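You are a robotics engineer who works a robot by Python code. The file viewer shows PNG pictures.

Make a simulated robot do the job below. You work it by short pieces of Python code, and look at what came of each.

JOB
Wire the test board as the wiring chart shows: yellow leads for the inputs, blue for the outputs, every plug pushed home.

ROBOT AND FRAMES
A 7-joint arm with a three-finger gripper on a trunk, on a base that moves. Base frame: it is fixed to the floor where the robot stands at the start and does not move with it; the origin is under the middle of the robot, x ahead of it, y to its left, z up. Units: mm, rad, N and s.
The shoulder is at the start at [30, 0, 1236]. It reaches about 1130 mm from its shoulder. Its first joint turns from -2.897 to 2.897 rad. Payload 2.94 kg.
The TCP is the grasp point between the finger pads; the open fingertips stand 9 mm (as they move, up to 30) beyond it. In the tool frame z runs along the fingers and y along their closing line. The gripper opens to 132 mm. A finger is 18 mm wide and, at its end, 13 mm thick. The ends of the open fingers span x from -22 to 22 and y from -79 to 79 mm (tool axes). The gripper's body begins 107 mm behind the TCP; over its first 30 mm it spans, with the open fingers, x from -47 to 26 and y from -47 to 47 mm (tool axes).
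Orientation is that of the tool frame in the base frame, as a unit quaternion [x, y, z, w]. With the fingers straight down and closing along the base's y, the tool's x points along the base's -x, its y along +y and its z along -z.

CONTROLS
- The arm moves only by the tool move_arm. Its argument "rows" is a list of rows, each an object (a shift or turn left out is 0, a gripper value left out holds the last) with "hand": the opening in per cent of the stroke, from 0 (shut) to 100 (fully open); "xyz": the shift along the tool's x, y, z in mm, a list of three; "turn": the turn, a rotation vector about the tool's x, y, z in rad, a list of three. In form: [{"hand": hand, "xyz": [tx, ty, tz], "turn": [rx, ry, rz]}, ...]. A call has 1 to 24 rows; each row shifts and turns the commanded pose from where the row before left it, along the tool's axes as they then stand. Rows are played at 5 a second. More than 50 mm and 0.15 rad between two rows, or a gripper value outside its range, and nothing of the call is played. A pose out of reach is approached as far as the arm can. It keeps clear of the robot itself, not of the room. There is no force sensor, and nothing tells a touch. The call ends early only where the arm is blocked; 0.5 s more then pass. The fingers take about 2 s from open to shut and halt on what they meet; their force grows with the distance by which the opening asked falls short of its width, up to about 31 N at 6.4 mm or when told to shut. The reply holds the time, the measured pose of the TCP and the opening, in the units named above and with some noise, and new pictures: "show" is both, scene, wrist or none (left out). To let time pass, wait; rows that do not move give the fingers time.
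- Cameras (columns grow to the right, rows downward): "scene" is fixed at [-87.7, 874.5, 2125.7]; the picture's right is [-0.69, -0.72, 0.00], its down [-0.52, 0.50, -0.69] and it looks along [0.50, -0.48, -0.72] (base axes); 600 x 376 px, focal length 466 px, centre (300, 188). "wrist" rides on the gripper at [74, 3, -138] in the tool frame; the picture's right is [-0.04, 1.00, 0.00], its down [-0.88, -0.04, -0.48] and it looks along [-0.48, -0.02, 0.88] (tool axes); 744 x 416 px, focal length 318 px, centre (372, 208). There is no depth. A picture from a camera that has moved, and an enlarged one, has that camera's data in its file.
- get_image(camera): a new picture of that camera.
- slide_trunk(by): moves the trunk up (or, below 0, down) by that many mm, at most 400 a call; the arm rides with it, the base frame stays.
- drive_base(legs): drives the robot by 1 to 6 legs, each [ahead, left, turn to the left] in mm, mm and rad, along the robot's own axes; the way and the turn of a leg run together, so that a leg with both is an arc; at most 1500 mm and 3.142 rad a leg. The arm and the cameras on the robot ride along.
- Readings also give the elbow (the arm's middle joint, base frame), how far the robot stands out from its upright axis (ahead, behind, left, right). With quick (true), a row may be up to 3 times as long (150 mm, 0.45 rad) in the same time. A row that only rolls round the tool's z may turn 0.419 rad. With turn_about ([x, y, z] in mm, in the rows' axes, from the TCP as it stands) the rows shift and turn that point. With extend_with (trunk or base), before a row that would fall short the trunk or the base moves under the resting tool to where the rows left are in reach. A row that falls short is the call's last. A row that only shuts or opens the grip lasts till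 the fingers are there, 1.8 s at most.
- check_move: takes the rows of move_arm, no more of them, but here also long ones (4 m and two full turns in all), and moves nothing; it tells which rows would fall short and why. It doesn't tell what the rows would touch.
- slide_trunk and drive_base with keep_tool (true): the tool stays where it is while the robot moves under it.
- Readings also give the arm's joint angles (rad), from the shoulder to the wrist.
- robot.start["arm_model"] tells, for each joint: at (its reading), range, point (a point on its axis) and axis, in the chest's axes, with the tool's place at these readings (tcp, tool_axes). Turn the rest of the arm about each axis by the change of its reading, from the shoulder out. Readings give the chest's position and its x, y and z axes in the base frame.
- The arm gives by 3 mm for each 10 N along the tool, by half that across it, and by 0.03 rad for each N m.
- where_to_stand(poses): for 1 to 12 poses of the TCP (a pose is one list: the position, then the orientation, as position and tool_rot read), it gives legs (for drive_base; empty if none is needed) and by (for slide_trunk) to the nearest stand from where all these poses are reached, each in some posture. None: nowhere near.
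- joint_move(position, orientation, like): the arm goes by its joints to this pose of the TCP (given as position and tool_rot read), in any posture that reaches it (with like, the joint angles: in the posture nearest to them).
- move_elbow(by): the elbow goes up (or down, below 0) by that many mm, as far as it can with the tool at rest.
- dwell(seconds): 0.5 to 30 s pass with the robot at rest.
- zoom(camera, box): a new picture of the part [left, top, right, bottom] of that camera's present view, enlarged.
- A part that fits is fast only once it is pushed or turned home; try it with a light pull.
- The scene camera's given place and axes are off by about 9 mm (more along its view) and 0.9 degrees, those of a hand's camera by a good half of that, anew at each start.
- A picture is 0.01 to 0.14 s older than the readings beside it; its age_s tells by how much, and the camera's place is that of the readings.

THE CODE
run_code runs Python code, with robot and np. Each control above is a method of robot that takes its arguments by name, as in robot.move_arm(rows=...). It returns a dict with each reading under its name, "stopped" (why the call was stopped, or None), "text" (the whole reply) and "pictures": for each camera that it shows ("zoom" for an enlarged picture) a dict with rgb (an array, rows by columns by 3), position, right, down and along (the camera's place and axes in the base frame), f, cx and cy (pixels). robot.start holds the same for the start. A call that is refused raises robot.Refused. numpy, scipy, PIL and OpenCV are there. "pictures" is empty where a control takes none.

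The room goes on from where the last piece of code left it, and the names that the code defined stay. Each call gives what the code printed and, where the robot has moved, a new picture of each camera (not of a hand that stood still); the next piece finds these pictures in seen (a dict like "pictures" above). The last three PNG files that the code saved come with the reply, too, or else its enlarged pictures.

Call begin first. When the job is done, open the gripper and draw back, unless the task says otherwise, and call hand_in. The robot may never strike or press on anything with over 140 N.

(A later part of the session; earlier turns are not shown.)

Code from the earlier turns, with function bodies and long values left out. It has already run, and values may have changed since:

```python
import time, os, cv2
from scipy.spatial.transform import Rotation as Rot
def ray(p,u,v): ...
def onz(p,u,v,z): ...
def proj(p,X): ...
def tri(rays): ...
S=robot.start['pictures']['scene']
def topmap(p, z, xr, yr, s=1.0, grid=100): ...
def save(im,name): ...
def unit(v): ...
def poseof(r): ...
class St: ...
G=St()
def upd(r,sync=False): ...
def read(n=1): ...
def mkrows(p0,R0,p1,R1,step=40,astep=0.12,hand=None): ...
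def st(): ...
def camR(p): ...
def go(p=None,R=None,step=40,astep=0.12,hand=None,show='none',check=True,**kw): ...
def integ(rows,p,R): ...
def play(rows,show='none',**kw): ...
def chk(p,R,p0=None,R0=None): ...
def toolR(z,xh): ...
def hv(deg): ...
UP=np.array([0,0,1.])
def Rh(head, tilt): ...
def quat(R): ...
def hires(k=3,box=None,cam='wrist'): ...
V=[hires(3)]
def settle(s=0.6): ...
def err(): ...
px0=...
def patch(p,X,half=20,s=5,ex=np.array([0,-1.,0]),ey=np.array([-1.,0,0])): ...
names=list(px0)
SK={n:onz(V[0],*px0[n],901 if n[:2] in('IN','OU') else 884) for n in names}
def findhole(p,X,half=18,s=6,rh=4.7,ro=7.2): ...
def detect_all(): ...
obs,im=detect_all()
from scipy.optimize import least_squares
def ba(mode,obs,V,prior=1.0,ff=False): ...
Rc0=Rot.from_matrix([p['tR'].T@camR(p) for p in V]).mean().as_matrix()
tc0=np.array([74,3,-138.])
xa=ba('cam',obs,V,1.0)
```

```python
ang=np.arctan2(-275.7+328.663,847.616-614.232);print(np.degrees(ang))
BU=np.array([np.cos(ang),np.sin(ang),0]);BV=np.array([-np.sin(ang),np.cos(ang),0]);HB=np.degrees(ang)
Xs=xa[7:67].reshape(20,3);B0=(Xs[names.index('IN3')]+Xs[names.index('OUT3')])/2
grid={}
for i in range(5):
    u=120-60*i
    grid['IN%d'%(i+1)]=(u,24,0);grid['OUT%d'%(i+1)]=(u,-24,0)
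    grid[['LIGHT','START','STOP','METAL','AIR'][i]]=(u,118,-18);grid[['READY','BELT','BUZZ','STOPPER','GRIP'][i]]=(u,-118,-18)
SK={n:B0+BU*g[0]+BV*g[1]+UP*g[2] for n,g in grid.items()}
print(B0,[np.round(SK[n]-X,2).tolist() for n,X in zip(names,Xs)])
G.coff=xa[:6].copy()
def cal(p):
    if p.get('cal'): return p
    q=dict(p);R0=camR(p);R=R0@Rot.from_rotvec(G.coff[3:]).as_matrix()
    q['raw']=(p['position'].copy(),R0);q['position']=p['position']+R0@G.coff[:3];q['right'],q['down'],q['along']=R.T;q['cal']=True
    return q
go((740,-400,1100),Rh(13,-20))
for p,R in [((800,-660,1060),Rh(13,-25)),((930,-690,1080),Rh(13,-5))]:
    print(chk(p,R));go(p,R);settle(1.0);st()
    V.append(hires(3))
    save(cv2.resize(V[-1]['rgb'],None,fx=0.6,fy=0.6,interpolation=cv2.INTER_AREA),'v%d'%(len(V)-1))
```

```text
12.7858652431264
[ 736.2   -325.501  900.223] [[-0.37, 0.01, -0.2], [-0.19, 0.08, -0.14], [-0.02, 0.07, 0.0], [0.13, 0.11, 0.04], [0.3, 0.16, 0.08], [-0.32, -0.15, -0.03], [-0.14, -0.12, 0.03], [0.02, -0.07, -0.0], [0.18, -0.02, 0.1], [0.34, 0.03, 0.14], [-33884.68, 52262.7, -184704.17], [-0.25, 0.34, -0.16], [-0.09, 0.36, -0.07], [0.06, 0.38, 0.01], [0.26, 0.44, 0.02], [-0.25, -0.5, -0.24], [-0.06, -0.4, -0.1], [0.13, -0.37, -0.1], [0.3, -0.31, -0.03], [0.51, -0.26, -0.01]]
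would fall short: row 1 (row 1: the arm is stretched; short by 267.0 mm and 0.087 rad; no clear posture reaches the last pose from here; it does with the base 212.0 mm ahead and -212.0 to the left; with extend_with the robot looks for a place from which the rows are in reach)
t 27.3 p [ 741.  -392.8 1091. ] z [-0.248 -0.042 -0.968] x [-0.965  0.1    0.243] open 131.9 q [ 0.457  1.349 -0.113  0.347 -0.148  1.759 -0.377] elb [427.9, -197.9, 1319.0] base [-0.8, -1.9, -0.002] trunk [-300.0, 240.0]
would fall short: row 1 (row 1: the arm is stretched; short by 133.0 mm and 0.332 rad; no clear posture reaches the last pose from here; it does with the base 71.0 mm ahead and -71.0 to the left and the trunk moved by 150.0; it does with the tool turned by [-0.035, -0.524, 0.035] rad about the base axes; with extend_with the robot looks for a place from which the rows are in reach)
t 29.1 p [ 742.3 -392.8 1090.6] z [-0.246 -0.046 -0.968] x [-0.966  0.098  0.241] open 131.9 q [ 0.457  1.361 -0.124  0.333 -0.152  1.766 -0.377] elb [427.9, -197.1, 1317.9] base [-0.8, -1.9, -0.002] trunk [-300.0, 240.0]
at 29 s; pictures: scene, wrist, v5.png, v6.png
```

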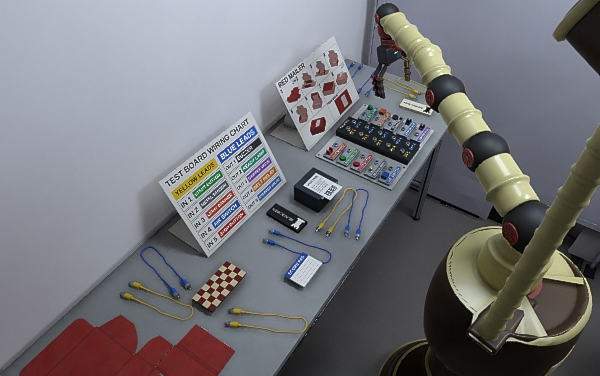

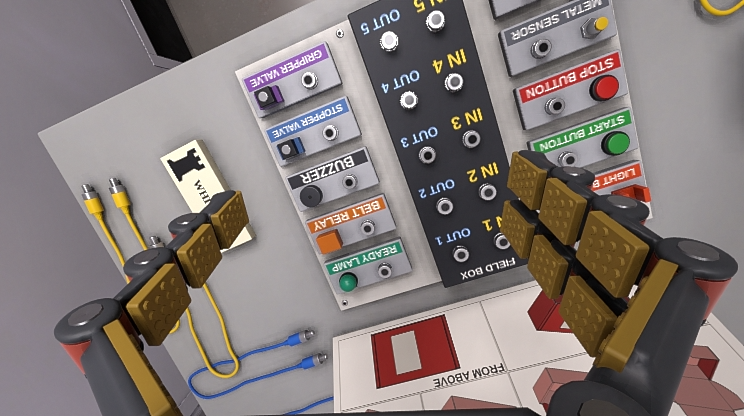

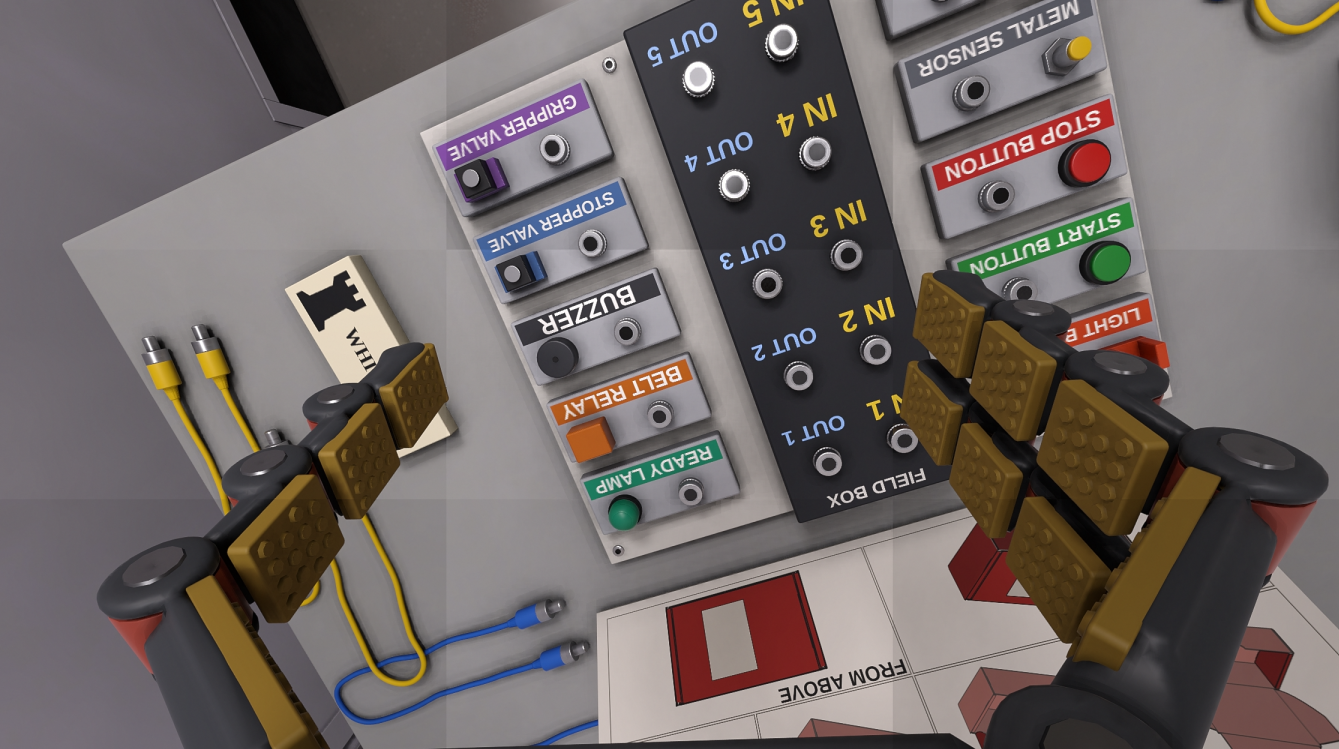

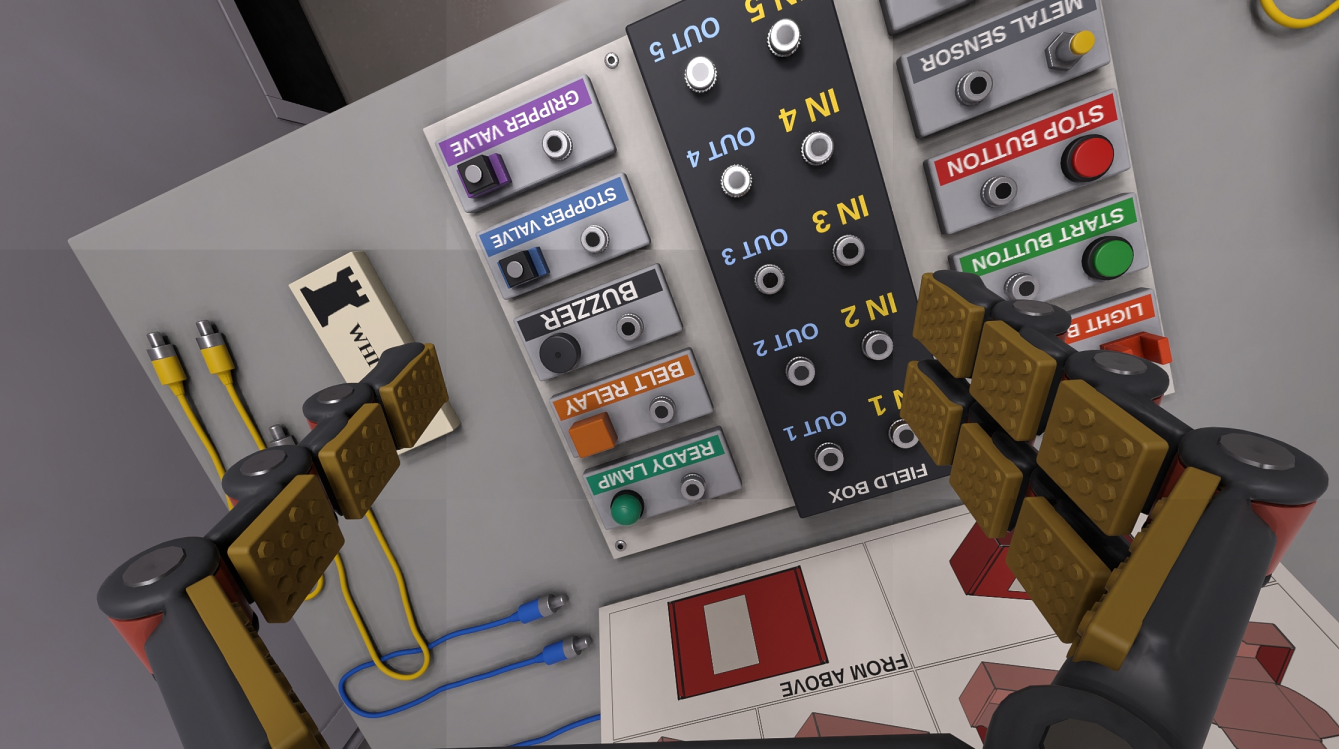

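```python
lib4=r'''
def play(rows,show='none',check=True,tol=12,**kw):
    for i in range(0,len(rows),24):
        ch=rows[i:i+24]
        if check:
            t=robot.check_move(rows=ch,**{k:v for k,v in kw.items() if k=='turn_about'})['text']
            if not t.startswith('every row'): raise RuntimeError(t)
        a=dict(rows=ch,**kw)
        if show!='none' and i+24>=len(rows): a['show']=show
        r=robot.move_arm(**a);upd(r)
        G.cp,G.cR=integ(ch,G.cp,G.cR)
        if r.get('stopped') or np.linalg.norm(G.cp-G.p)>tol:
            print(r['text']);print('cmd',G.cp);G.cp,G.cR=G.p.copy(),G.R.copy();raise RuntimeError('stopped or short')
    return r
def go(p=None,R=None,step=40,astep=0.12,hand=None,show='none',**kw):
    p=G.cp if p is None else np.array(p,float);R=G.cR if R is None else R
    return play(mkrows(G.cp,G.cR,p,R,step,astep,hand),show=show,**kw)
def b2w(u,v,z): return np.array([B0[0],B0[1],0])+BU*u+BV*v+UP*z
def w2b(X):
    X=np.array(X,float);d=X-np.array([B0[0],B0[1],0]);return np.stack([d@BU,d@BV,X[...,2]],-1)
def bmap(p,z,ur,vr,s=1.0,grid=50):
    us=ur[1]-(np.arange(int((ur[1]-ur[0])*s))+0.5)/s;vs=vr[1]-(np.arange(int((vr[1]-vr[0])*s))+0.5)/s
    U,Vv=np.meshgrid(us,vs,indexing='ij')
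    P=np.array([B0[0],B0[1],z])+U[...,None]*BU+Vv[...,None]*BV
    uv=proj(p,P).astype(np.float32);uv[((P-p['position'])@p['along'])<=1]=-10
    im=cv2.remap(np.ascontiguousarray(p['rgb']),uv[...,0]-0.5,uv[...,1]-0.5,cv2.INTER_CUBIC)
    if grid:
        gu=np.arange(np.ceil(ur[0]/grid)*grid,ur[1],grid);gv=np.arange(np.ceil(vr[0]/grid)*grid,vr[1],grid)
        for x in gu:
            r=int((ur[1]-x)*s);cv2.putText(im,str(int(x)),(2,r+4),0,0.4,(255,0,255),1)
            for y in gv: cv2.drawMarker(im,(int((vr[1]-y)*s),r),(0,255,255),cv2.MARKER_CROSS,5,1)
        for y in gv: cv2.putText(im,str(int(y)),(int((vr[1]-y)*s)-12,12),0,0.4,(255,0,255),1)
    return im
AM=robot.start['arm_model'];Q0=np.array(AM['at']);QR=np.array(AM['range']);AP=np.array(AM['point']);AX=np.array([unit(a) for a in AM['axis']])
def orth(M): U,_,Vt=np.linalg.svd(M);return U@Vt
TR0=orth(np.array(AM['tool_axes']).T);TP0=np.array(AM['tcp'])
def rodr(a,t):
    K=np.array([[0,-a[2],a[1]],[a[2],0,-a[0]],[-a[1],a[0],0]]);return np.eye(3)+np.sin(t)*K+(1-np.cos(t))*K@K
def fk(q,cp=None,cR=None):
    if cp is None: cp=np.array(G.r['chest position']);cR=orth(np.array(G.r['chest axes']).T)
    R=cR.copy();t=cp.copy();pts=[];axs=[]
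    for i in range(7):
        pts.append(R@AP[i]+t);axs.append(R@AX[i])
        Ri=rodr(AX[i],q[i]-Q0[i]);t=t+R@(AP[i]-Ri@AP[i]);R=R@Ri
    return R@TP0+t,R@TR0,np.array(pts),np.array(axs)
'''
exec(lib4)
upd(robot.dwell(seconds=0.5),True)
go((620,-350,1100),Rh(13,-10));settle();st();err()
print(fk(G.r['joint angles'])[:3])
Vc=[cal(p) for p in V]
# table corner & edges
print('corner',tri([ray(Vc[5],64/0.6,243/0.6),ray(Vc[4],247*3,329*3)]))
print('plate corner',tri([ray(Vc[0],593,283),ray(Vc[5],421/0.6,132/0.6)]))
save(bmap(Vc[5],856,(-250,400),(-520,300),1.5),'m5')
save(bmap(Vc[4],856,(-250,400),(-520,300),1.5),'m4')
for uv in [(425,192),(500,220),(560,243),(400,380),(380,370)]: print(uv,w2b(onz(S,*uv,0)))
```

```text
t 32.4 p [ 615.2 -346.1 1100. ] z [-0.158 -0.036 -0.987] x [-0.961 -0.222  0.162] open 131.9 q [ 0.494  0.599  0.293  1.203 -0.115  1.168 -0.67 ] elb [317.7, -153.2, 1537.9] base [-0.8, -1.9, -0.002] trunk [-310.0, 230.0]
meas-cmd [-4.8  3.9  0. ] rot [  3.021 -10.916   0.364]
(array([ 611.448, -343.09 , 1102.469]), array([[-0.962, -0.226, -0.157],
       [-0.223,  0.974, -0.037],
       [ 0.161, -0.   , -0.987]]), array([[  32.444,    0.801, 1068.659],
       [  32.89 ,    0.789, 1246.659],
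       [ 144.435,  -59.028, 1431.089],
       [ 320.907, -153.92 , 1538.554],
       [ 439.801, -218.087, 1508.102],
       [ 653.391, -333.262, 1366.987],
       [ 642.412, -335.803, 1297.899]]))
corner (array([ 649.446, -840.628,  852.256]), [0.6096744396250368, 0.6096744396248779])
plate corner (array([ 621.723, -548.89 ,  872.339]), [0.2831560807396238, 0.283156080739734])
(425, 192) [ -92.43  -737.963    0.   ]
(500, 220) [-552.363 -770.204    0.   ]
(560, 243) [-887.179 -789.189    0.   ]
(400, 380) [-460.592  415.034    0.   ]
(380, 370) [-364.504  423.969    0.   ]
at 32 s; pictures: scene, wrist, m5.png, m4.png
```

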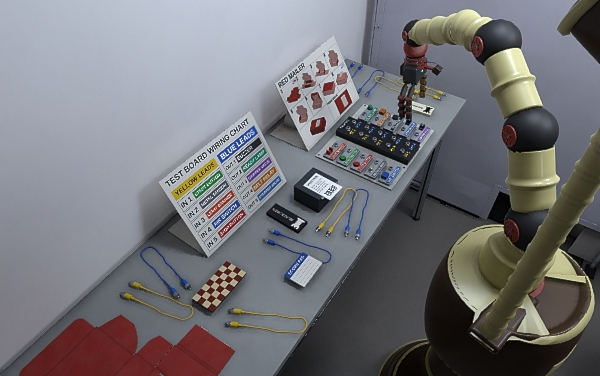

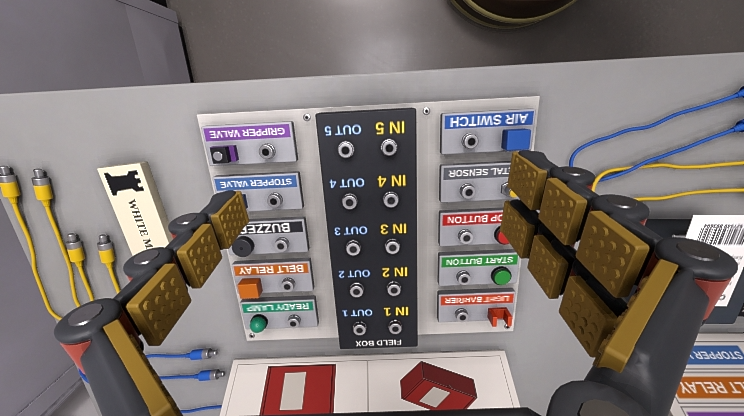

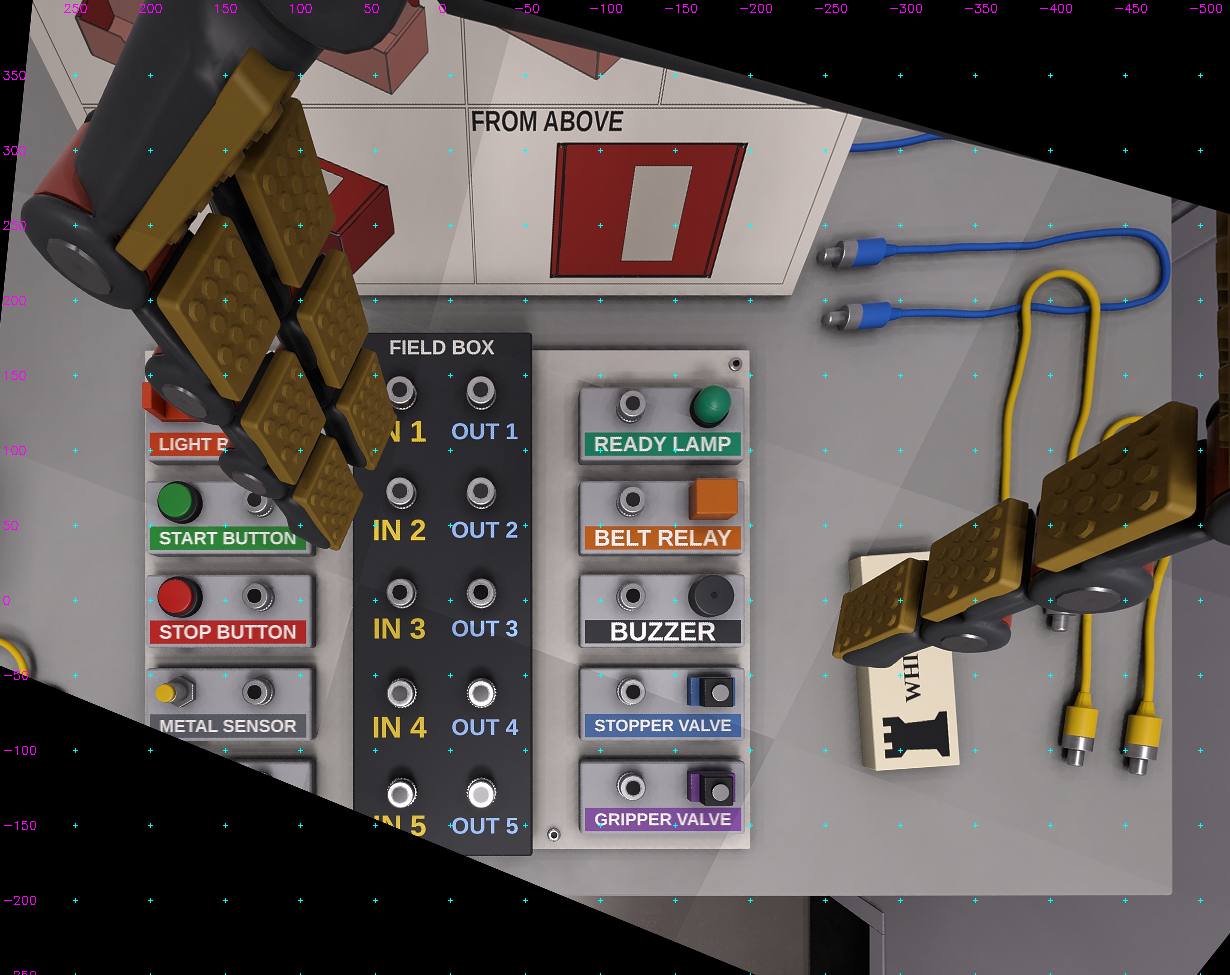

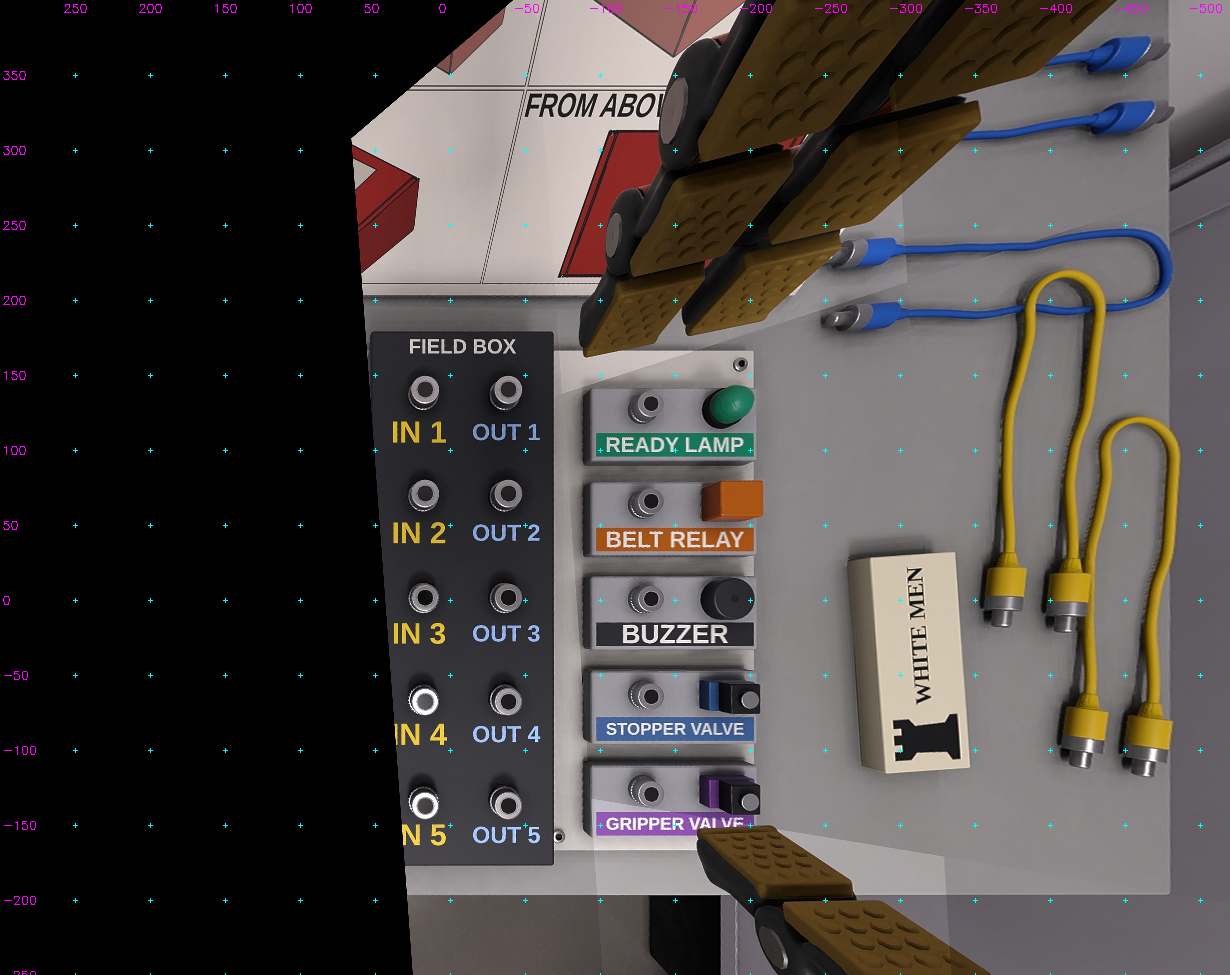

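```python
def sync():
    G.cp,G.cR=G.p.copy(),G.R.copy()
def mv(p=None,R=None,**kw):
    sync();return go(p,R,**kw)
L=[]
for (u,v,z),t in [((-60,330,1060),-20),((-90,520,1050),-20),((-60,720,1050),-20),((-20,950,1060),-12)]:
    mv(b2w(u,v,z),Rh(HB,t));settle(1.0);err()
    L.append(cal(hires(2)))
st()
save(np.hstack([bmap(L[1],854,(-220,300),(230,720),1.4),bmap(L[0],854,(-220,300),(100,590),1.4)]),'mL0')
save(np.hstack([bmap(L[3],854,(-220,400),(750,1240),1.4),bmap(L[2],854,(-220,400),(480,970),1.4)]),'mL1')
```

```text
meas-cmd [ 0.544 -4.937 -2.8  ] rot [-5.185  6.458  5.526]
meas-cmd [3.549 2.513 0.2  ] rot [-1.955  0.526 -3.095]
meas-cmd [-3.246 -1.167 -0.2  ] rot [ 2.963 -4.87  -1.713]
meas-cmd [1.647 2.184 2.4  ] rot [-1.11   0.19  -3.287]
t 45.9 p [ 508.1  598.7 1062.4] z [-0.203 -0.046 -0.978] x [-0.955 -0.213  0.208] open 131.9 q [-0.855  0.935  0.168  0.822  0.126  1.382  0.6  ] elb [291.7, 300.0, 1435.5] base [-0.8, -1.9, -0.002] trunk [-302.0, 238.0]
at 46 s; pictures: scene, wrist, mL0.png, mL1.png
```

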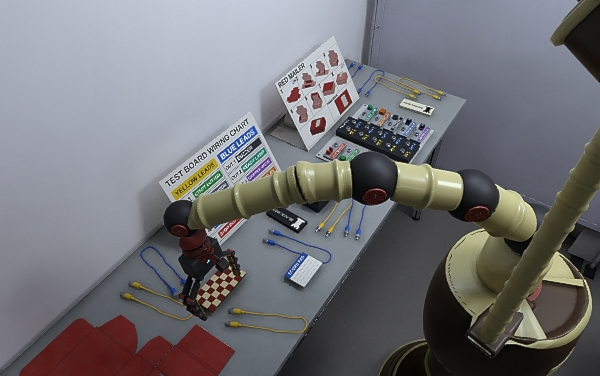

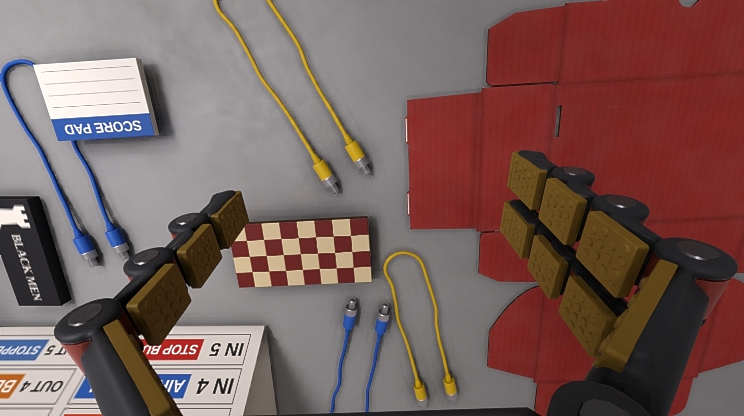

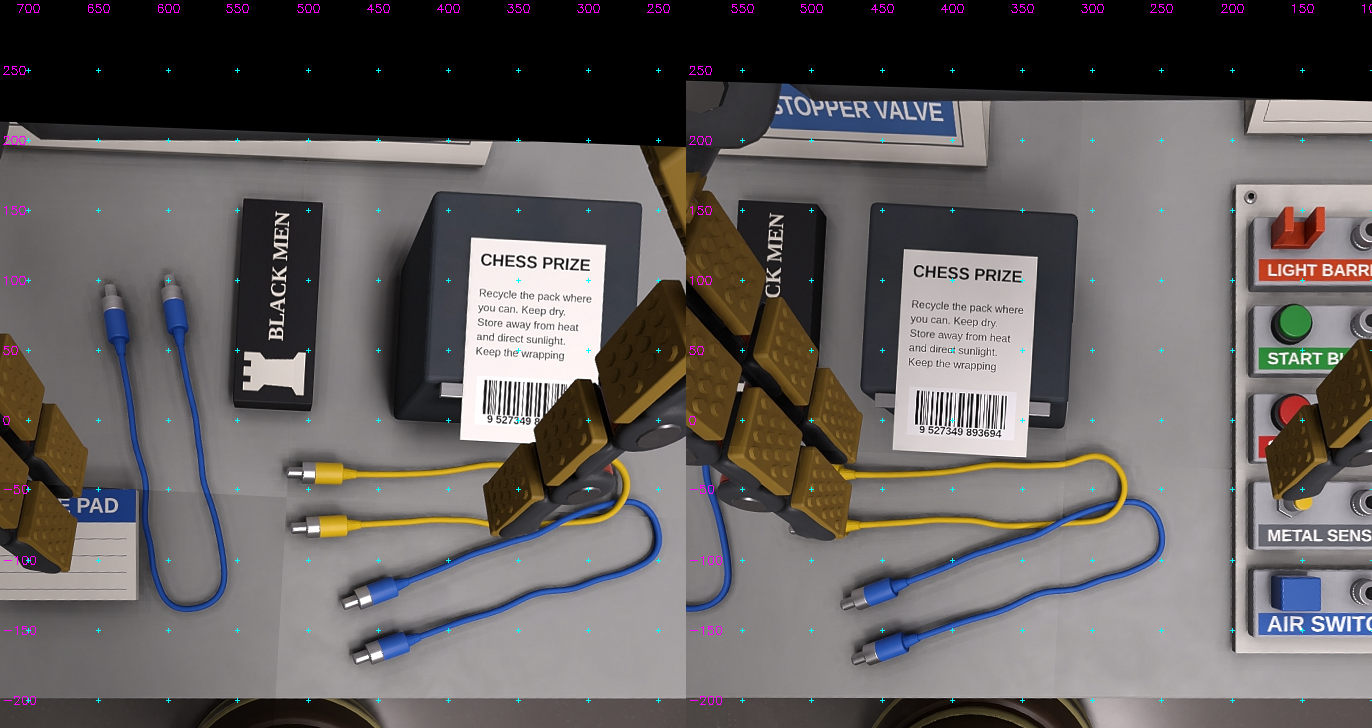

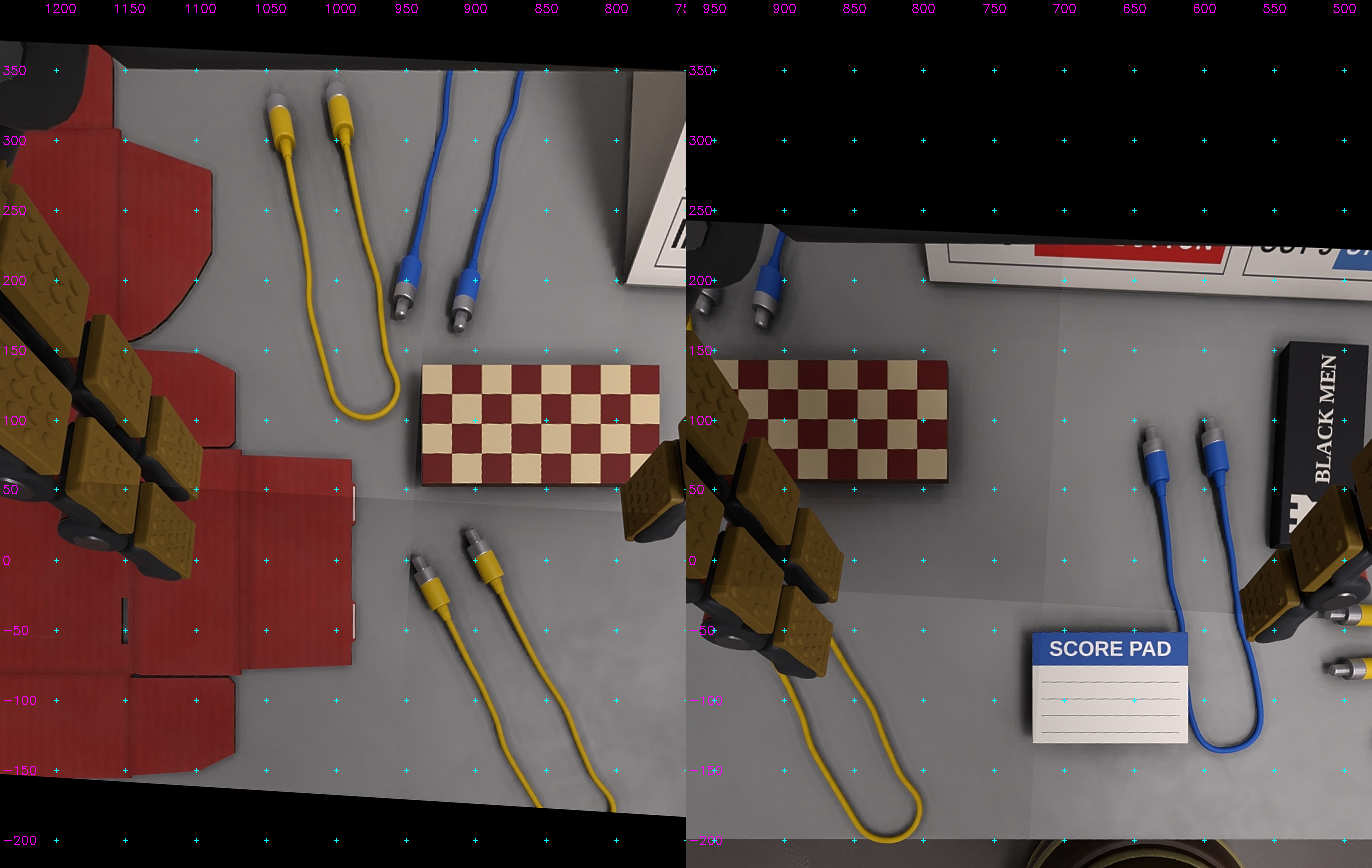

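```python
def triB(pa,za,ba,pb,bb):
    X,e=tri([(pa['position'],unit(b2w(*ba,za)-pa['position'])),(pb['position'],unit(b2w(*bb,za)-pb['position']))]);return w2b(X),e
print('prize',triB(L[1],854,(163,408),L[0],(155,458)),triB(L[1],854,(155,262),L[0],(147,311)))
print('label',triB(L[1],854,(131,384),L[0],(122,435)),triB(L[1],854,(-14,391),L[0],(-21,443)))
print('blackmen',triB(L[1],854,(156,490),L[2],(153,483)))
print('score',triB(L[1],854,(-49,623),L[2],(-51,611)))
print('chess',triB(L[3],854,(140,769),L[2],(143,783)))
mv(b2w(-130,470,1060),Rh(HB+20,-10));
mv(b2w(-140,480,960),Rh(HB+100,-10),hand=60);settle(1.0);err();st()
P1=cal(hires(4,[250,100,500,310]));save(P1['rgb'],'a')
mv(b2w(-140,450,960),Rh(HB+100,25));settle(1.0);err();st()
P2=cal(hires(4,[250,0,500,210]));save(P2['rgb'],'b')
```

```text
prize (array([107.65 , 432.154, 926.339]), [0.06749204909864297, 0.06749204909840463]) (array([102.615, 314.658, 924.385]), [0.03625050300859102, 0.03625050300837755])
label (array([ 81.045, 413.554, 927.466]), [0.27150926540097164, 0.2715092654010289]) (array([-33.444, 419.475, 928.47 ]), [0.23710014984655003, 0.23710014984626276])
blackmen (array([145.247, 491.455, 867.015]), [0.8357599552064748, 0.8357599552066971])
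score (array([-52.628, 617.432, 874.273]), [0.2791552539576293, 0.2791552539576217])
chess (array([128.992, 779.523, 874.694]), [0.5717725377526086, 0.571772537752765])
meas-cmd [ 0.757 -2.413  1.1  ] rot [-0.082 -0.865  1.067]
t 53.8 p [494.2 109.2 961.1] z [ 0.068 -0.16  -0.985] x [ 0.382 -0.908  0.174] open 79.5 q [-0.328  0.197  0.646  1.819 -0.375  0.492 -1.309] elb [256.2, 77.6, 1574.5] base [-0.8, -1.9, -0.002] trunk [-302.0, 238.0]
meas-cmd [ 1.817  0.443 -0.1  ] rot [-4.684  9.591  2.875]
t 56.6 p [501.9  82.8 959.9] z [-0.173  0.385 -0.907] x [ 0.349 -0.837 -0.422] open 79.5 q [ 0.042  0.33   0.613  1.7    0.565  0.785 -2.475] elb [307.9, -10.0, 1548.4] base [-0.8, -1.9, -0.002] trunk [-302.0, 238.0]
at 57 s; pictures: scene, wrist, a.png, b.png
```

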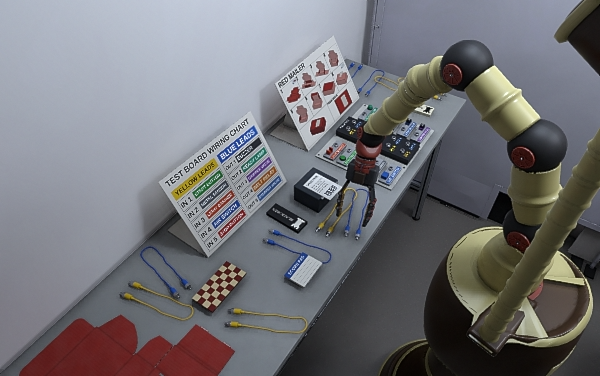

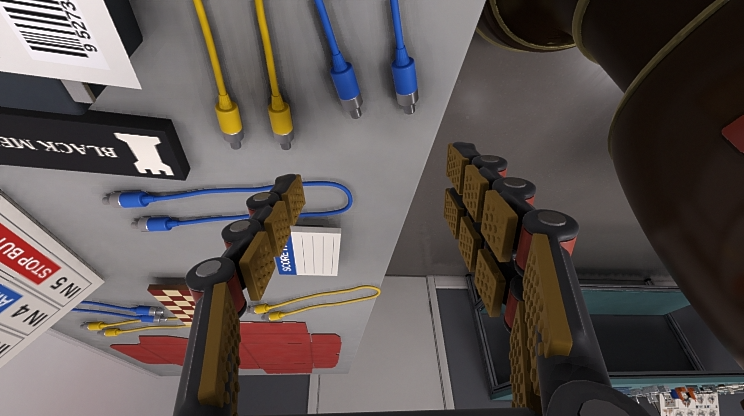

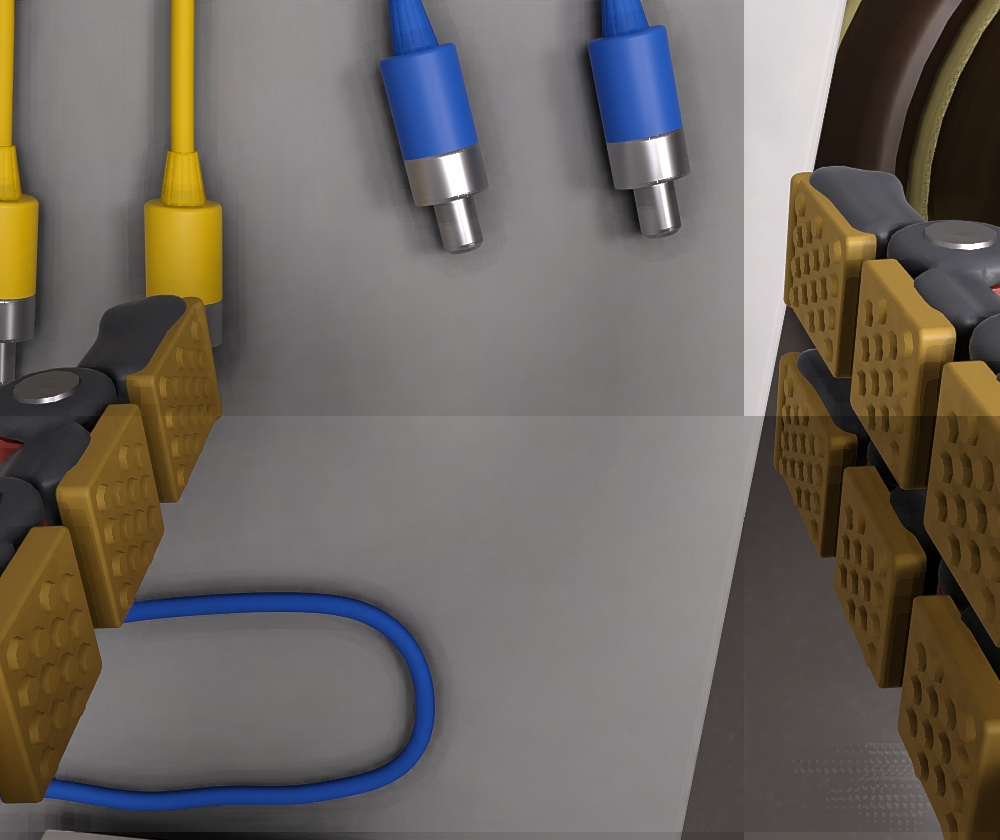

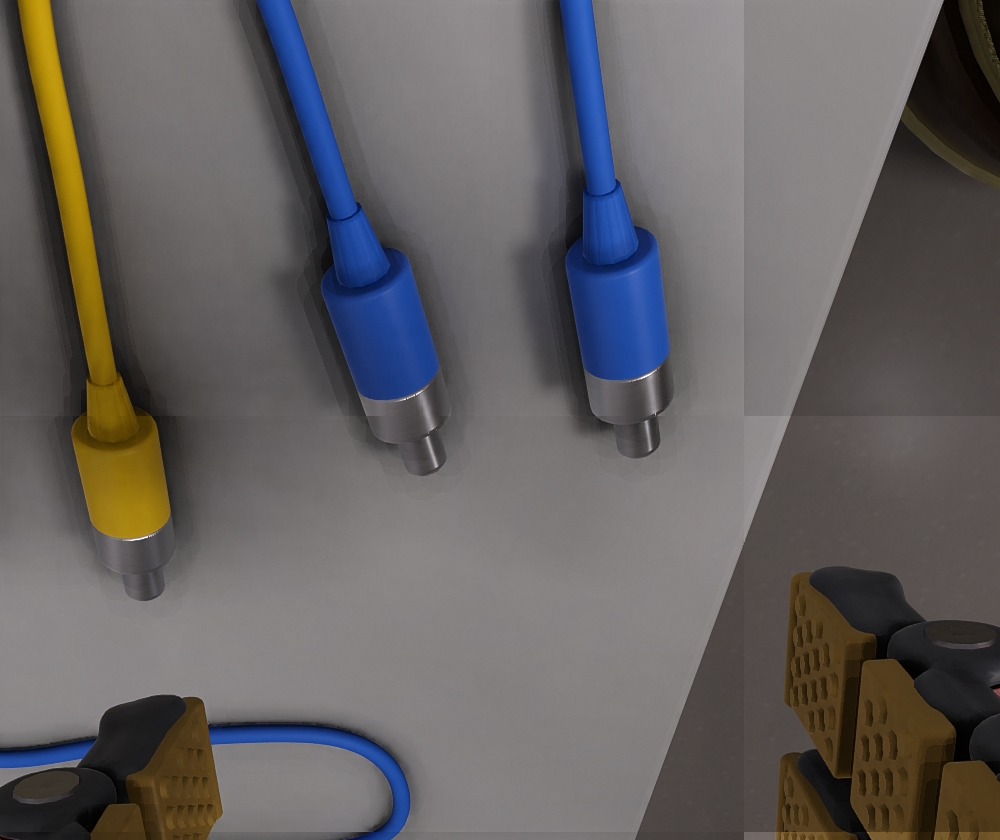

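```python
lib5=r'''
from scipy.ndimage import map_coordinates as mc
PD=dict(R=7.3,Lb=28.,Ln=9.,r=3.6,Lt=10.,Lr=10.,rr=3.8)
def frame(d):
    d=unit(d);a=np.cross(d,[0,0,1.]) if abs(d[2])<0.9 else np.cross(d,[1.,0,0]);a=unit(a);return a,np.cross(d,a)
def occl(P,o,c,d,cyls):
    # True where the sight line from o to P passes through a cylinder before P
    ts=np.linspace(0.3,45,90);D=o-P;D/=np.linalg.norm(D,axis=1)[:,None]
    Q=P[:,None,:]+D[:,None,:]*ts[None,:,None]-c;s=Q@d;rad=np.linalg.norm(Q-s[...,None]*d,axis=2)
    m=np.zeros(len(P),bool)
    for s0,s1,r in cyls: m|=((s>s0+0.05)&(s<s1-0.05)&(rad<r-0.08)).any(1)
    return m
def contour_spec(p,c,d,D=None):
    # list of (kind,s_key,frac,r_key,angle or side)
    D=D or PD;sp=[]
    for sd in(1,-1):
        for t in np.linspace(0.06,0.95,22): sp.append(('sil','body',t,sd))
        for t in np.linspace(0.08,0.8,9): sp.append(('sil','tip',t,sd))
    for a in np.linspace(0,2*np.pi,48,endpoint=False):
        sp+= [('cir','ring',0,a),('cir','front',0,a),('cir','rear',0,a)]
    for a in np.linspace(0,2*np.pi,24,endpoint=False): sp.append(('cir','end',0,a))
    P,T=contour_pts(p,c,d,sp,D);o=p['position']
    keep=~occl(P,o,c,d,[(-D['Lb'],0,D['R']),(0,D['Lt'],D['r']),(-D['Lb']-D['Lr'],-D['Lb'],D['rr']+0.7)])
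    for i,w in enumerate(sp):
        if w[0]=='cir':
            rad=P[i]-c-d*((P[i]-c)@d);rad=unit(rad);vw=unit(o-P[i]);side=rad@vw
            if w[1]=='ring': keep[i]&=side>0.25
            else:
                face=(d@vw)*(-1 if w[1]=='rear' else 1)
                keep[i]&=(side>0.2 and face<0) or (side<-0.2 and face>0)
    return [w for w,k in zip(sp,keep) if k]
def contour_pts(p,c,d,sp,D):
    o=p['position'];v=o-c;v=v-d*(v@d);dist=np.linalg.norm(v);e1=v/dist;e2=np.cross(d,e1);P=[];T=[]
    for k,part,t,a in sp:
        if k=='sil':
            r,s=(D['R'],-t*D['Lb']) if part=='body' else (D['r'],t*D['Lt'])
            ca=r/dist;P.append(c+d*s+r*(ca*e1+a*np.sqrt(1-ca*ca)*e2));T.append(d)
        else:
            r,s={'ring':(D['R'],-D['Ln']),'front':(D['R']-0.15,0),'rear':(D['R']-0.3,-D['Lb']),'end':(D['r']-0.5,D['Lt'])}[part]
            P.append(c+d*s+r*(np.cos(a)*e1+np.sin(a)*e2));T.append(-np.sin(a)*e1+np.cos(a)*e2)
    return np.array(P),np.array(T)
def edges(p,c,d,D,win,mask=None,parts=None):
    sp=contour_spec(p,c,d,D)
    if parts: sp=[w for w in sp if w[1] in parts]
    P,T=contour_pts(p,c,d,sp,D);uv=proj(p,P);t=proj(p,P+T*0.1)-uv;t/=np.linalg.norm(t,axis=1)[:,None];n=np.stack([-t[:,1],t[:,0]],1)
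    if 'blur' not in p: p['blur']=cv2.GaussianBlur(p['rgb'].astype(np.float32),(0,0),0.8)
    ppm=p['f']/((c-p['position'])@p['along']);w=max(2,win*ppm);ks=np.arange(-w,w+0.01,0.5)
    prof=0
    for off in(-1.5,0,1.5):
        Q=uv[:,None,:]+n[:,None,:]*ks[None,:,None]+t[:,None,:]*off
        prof=prof+np.stack([mc(p['blur'][...,ch],[Q[...,1]-0.5,Q[...,0]-0.5],order=1,mode='nearest') for ch in range(3)],-1)/3
    g=np.linalg.norm(np.gradient(prof,axis=1),axis=2)*2;gw=np.sqrt(g)*np.exp(-(ks/w)**2*0.5)
    j=np.clip(gw[:,1:-1].argmax(1)+1,1,len(ks)-2);I=np.arange(len(j))
    a,b,cc=g[I,j-1],g[I,j],g[I,j+1];dl=np.clip(0.5*(a-cc)/(a-2*b+cc-1e-6),-1,1)
    E=uv+n*(ks[j]+dl*0.5)[:,None];wt=np.clip(b/12,0,1)*(b>2.5)
    H,Wd=p['rgb'].shape[:2];wt*=(E[:,0]>2)&(E[:,0]<Wd-2)&(E[:,1]>2)&(E[:,1]<H-2)
    if mask is not None: wt*=mask(p,P,E)
    return sp,E,n,wt,ppm
def fitplug(ps,c,d,wins=(2.5,1.5,0.8,0.5),dims=(),zfix=None,flat=False,prior=None,mask=None,D=None,parts=None,verbose=True):
    D=dict(D or PD);c=np.array(c,float);d=unit(d)
    for win in wins:
        Es=[edges(p,c,d,D,win,mask,parts) for p in ps];a,b=frame(d)
        def un(x):
            D2=dict(D)
            for i,k in enumerate(dims): D2[k]=D[k]+x[5+i]
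            return c+x[:3],unit(d+(a*x[3]+b*x[4])/20),D2
        def f(x):
            c2,d2,D2=un(x);res=[]
            for p,(sp,E,n,wt,ppm) in zip(ps,Es):
                P,_=contour_pts(p,c2,d2,sp,D2);r=((proj(p,P)-E)*n).sum(1)/ppm/(0.12*max(1,win/0.6))
                res.append(wt*np.sign(r)*np.sqrt(np.log1p(r*r)))
            ex=[]
            if zfix is not None: ex.append(((c2-d2*14)[2]-zfix)*30)
            if flat: ex.append(d2[2]*300)
            if prior is not None: ex+=list(prior(c2,d2))
            return np.r_[np.concatenate(res),ex,x*0.05]
        s=least_squares(f,np.zeros(5+len(dims)),diff_step=None,max_nfev=30);c,d,D=un(s.x)
    out=[]
    for p,(sp,E,n,wt,ppm) in zip(ps,Es):
        P,_=contour_pts(p,c,d,sp,D);r=((proj(p,P)-E)*n).sum(1)/ppm
        out.append((int(((abs(r)<0.2)&(wt>0.3)).sum()),len(r)))
    if verbose: print('inliers',out)
    return c,d,D
def drawplug(p,c,d,D=None,size=420,half=32,extra=None):
    D=D or PD;sp=contour_spec(p,c,d,D);P,_=contour_pts(p,c,d,sp,D);uv=proj(p,P);m=proj(p,c-d*9)
    ppm=p['f']/((c-p['position'])@p['along']);s=size/(2*half*ppm)
    M=np.array([[s,0,size/2-s*m[0]+0.5*s-0.5],[0,s,size/2-s*m[1]+0.5*s-0.5]]);im=cv2.warpAffine(p['rgb'],M,(size,size),flags=cv2.INTER_CUBIC)
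    def dot(uv,col):
        for u in uv: cv2.circle(im,tuple(int(x) for x in ((u-m)*s+size/2-0.5)*16),16,col,-1,cv2.LINE_AA,4)
    dot(uv,(255,0,0))
    if extra is not None: dot(proj(p,np.array(extra)),(0,255,0))
    return im
'''
exec(lib5)
ims=[]
for (a1,b1),(a2,b2) in [(((450,195),(417,52)),((412,418),(362,270))),(((652,180),(627,34)),((633,402),(610,250)))]:
    c=tri([ray(P1,*a1),ray(P2,*a2)]);r_=tri([ray(P1,*b1),ray(P2,*b2)]);print(c,r_)
    c,d,D=fitplug([P1,P2],c[0],c[0]-r_[0],dims=('R','Lb','Ln','r','Lt'),wins=(2.5,1.5,1,0.8,0.5,0.5));print(c,d,D)
    ims+=[drawplug(P1,c,d,D,340),drawplug(P2,c,d,D,340)]
save(np.hstack(ims),'a')
```

```text
(array([508.36 ,  98.734, 860.365]), [0.30200798953399205, 0.3020079895340818]) (array([523.424,  75.725, 858.873]), [0.6918318437110735, 0.6918318437112186])
inliers [(60, 112), (81, 106)]
[508.62   99.423 859.051] [-0.544  0.839 -0.007] {'R': np.float64(7.4904778713252025), 'Lb': np.float64(27.68665656996258), 'Ln': np.float64(9.043504788099542), 'r': np.float64(2.9384075673512333), 'Lt': np.float64(25.436622064814472), 'Lr': 10.0, 'rr': 3.8}
(array([472.643,  82.824, 860.998]), [0.5169401214516097, 0.5169401214515809]) (array([487.234,  59.403, 859.637]), [0.7564225051275226, 0.7564225051273641])
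inliers [(65, 112), (90, 104)]
[473.05   83.231 859.305] [-0.531  0.847 -0.018] {'R': np.float64(7.4449171168303545), 'Lb': np.float64(27.778461341031424), 'Ln': np.float64(9.056648498858799), 'r': np.float64(3.443508036829379), 'Lt': np.float64(15.98341953577249), 'Lr': 10.0, 'rr': 3.8}
at 57 s; pictures: a.png
```

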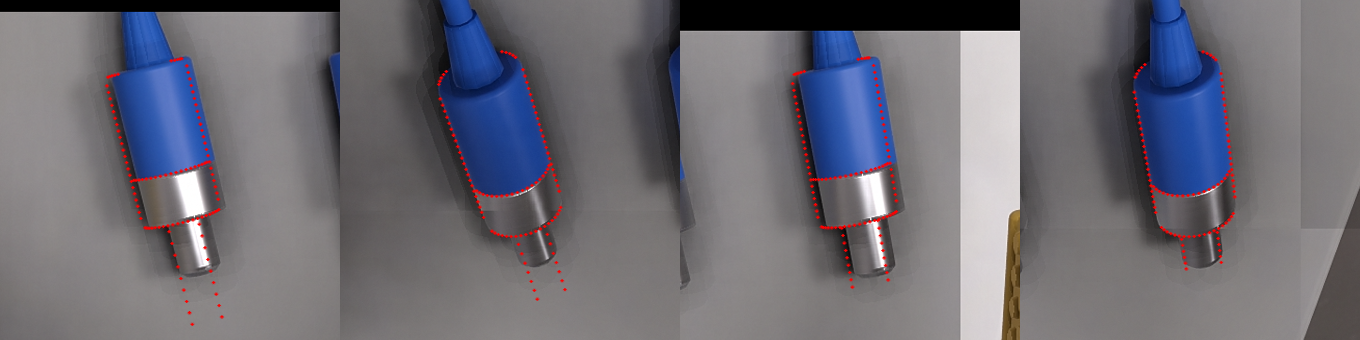

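```python
PD.update(R=7.5,Lb=28.,Ln=9.,r=3.75,Lt=10.)
ims=[]
for c0,d0 in [([508.6,99.4,859.5],[-0.544,0.839,0]),([473.05,83.2,859.5],[-0.531,0.847,0])]:
    for p in(P1,P2):
        c,d,D=fitplug([p],c0,d0,wins=(2,1.5,1,0.8,0.5,0.5),dims=('r','Lb','Ln'));print(c,d,{k:round(float(v),2) for k,v in D.items()})
        ims.append(drawplug(p,c,d,D,340,25))
save(np.hstack(ims),'a')
play([{'hand':11}]);settle();st()
F1=cal(hires(6,[310,130,434,268]));save(F1['rgb'],'b')
zs=robot.zoom(camera='scene',box=[320,170,400,240])['pictures']['zoom'];save(zs['rgb'],'c')
```

```text
inliers [(77, 110)]
[508.37   99.433 857.645] [-0.514  0.858 -0.019] {'R': 7.5, 'Lb': 27.9, 'Ln': 9.07, 'r': 2.94, 'Lt': 10.0, 'Lr': 10.0, 'rr': 3.8}
inliers [(89, 98)]
[508.554 100.019 857.939] [-0.535  0.844 -0.046] {'R': 7.5, 'Lb': 28.07, 'Ln': 9.33, 'r': 1.91, 'Lt': 10.0, 'Lr': 10.0, 'rr': 3.8}
inliers [(75, 110)]
[472.33   83.074 858.184] [-0.506  0.862 -0.016] {'R': 7.5, 'Lb': 27.85, 'Ln': 9.0, 'r': 3.05, 'Lt': 10.0, 'Lr': 10.0, 'rr': 3.8}
inliers [(97, 100)]
[472.504  84.053 857.869] [-0.532  0.847 -0.029] {'R': 7.5, 'Lb': 28.05, 'Ln': 9.3, 'r': 4.0, 'Lt': 10.0, 'Lr': 10.0, 'rr': 3.8}
t 58.7 p [502.   82.9 960.2] z [-0.168  0.39  -0.905] x [ 0.352 -0.834 -0.425] open 14.8 q [ 0.045  0.326  0.614  1.7    0.576  0.785 -2.487] elb [307.9, -10.0, 1548.4] base [-0.8, -1.9, -0.002] trunk [-302.0, 238.0]
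at 59 s; pictures: scene, wrist, a.png, b.png, c.png
```

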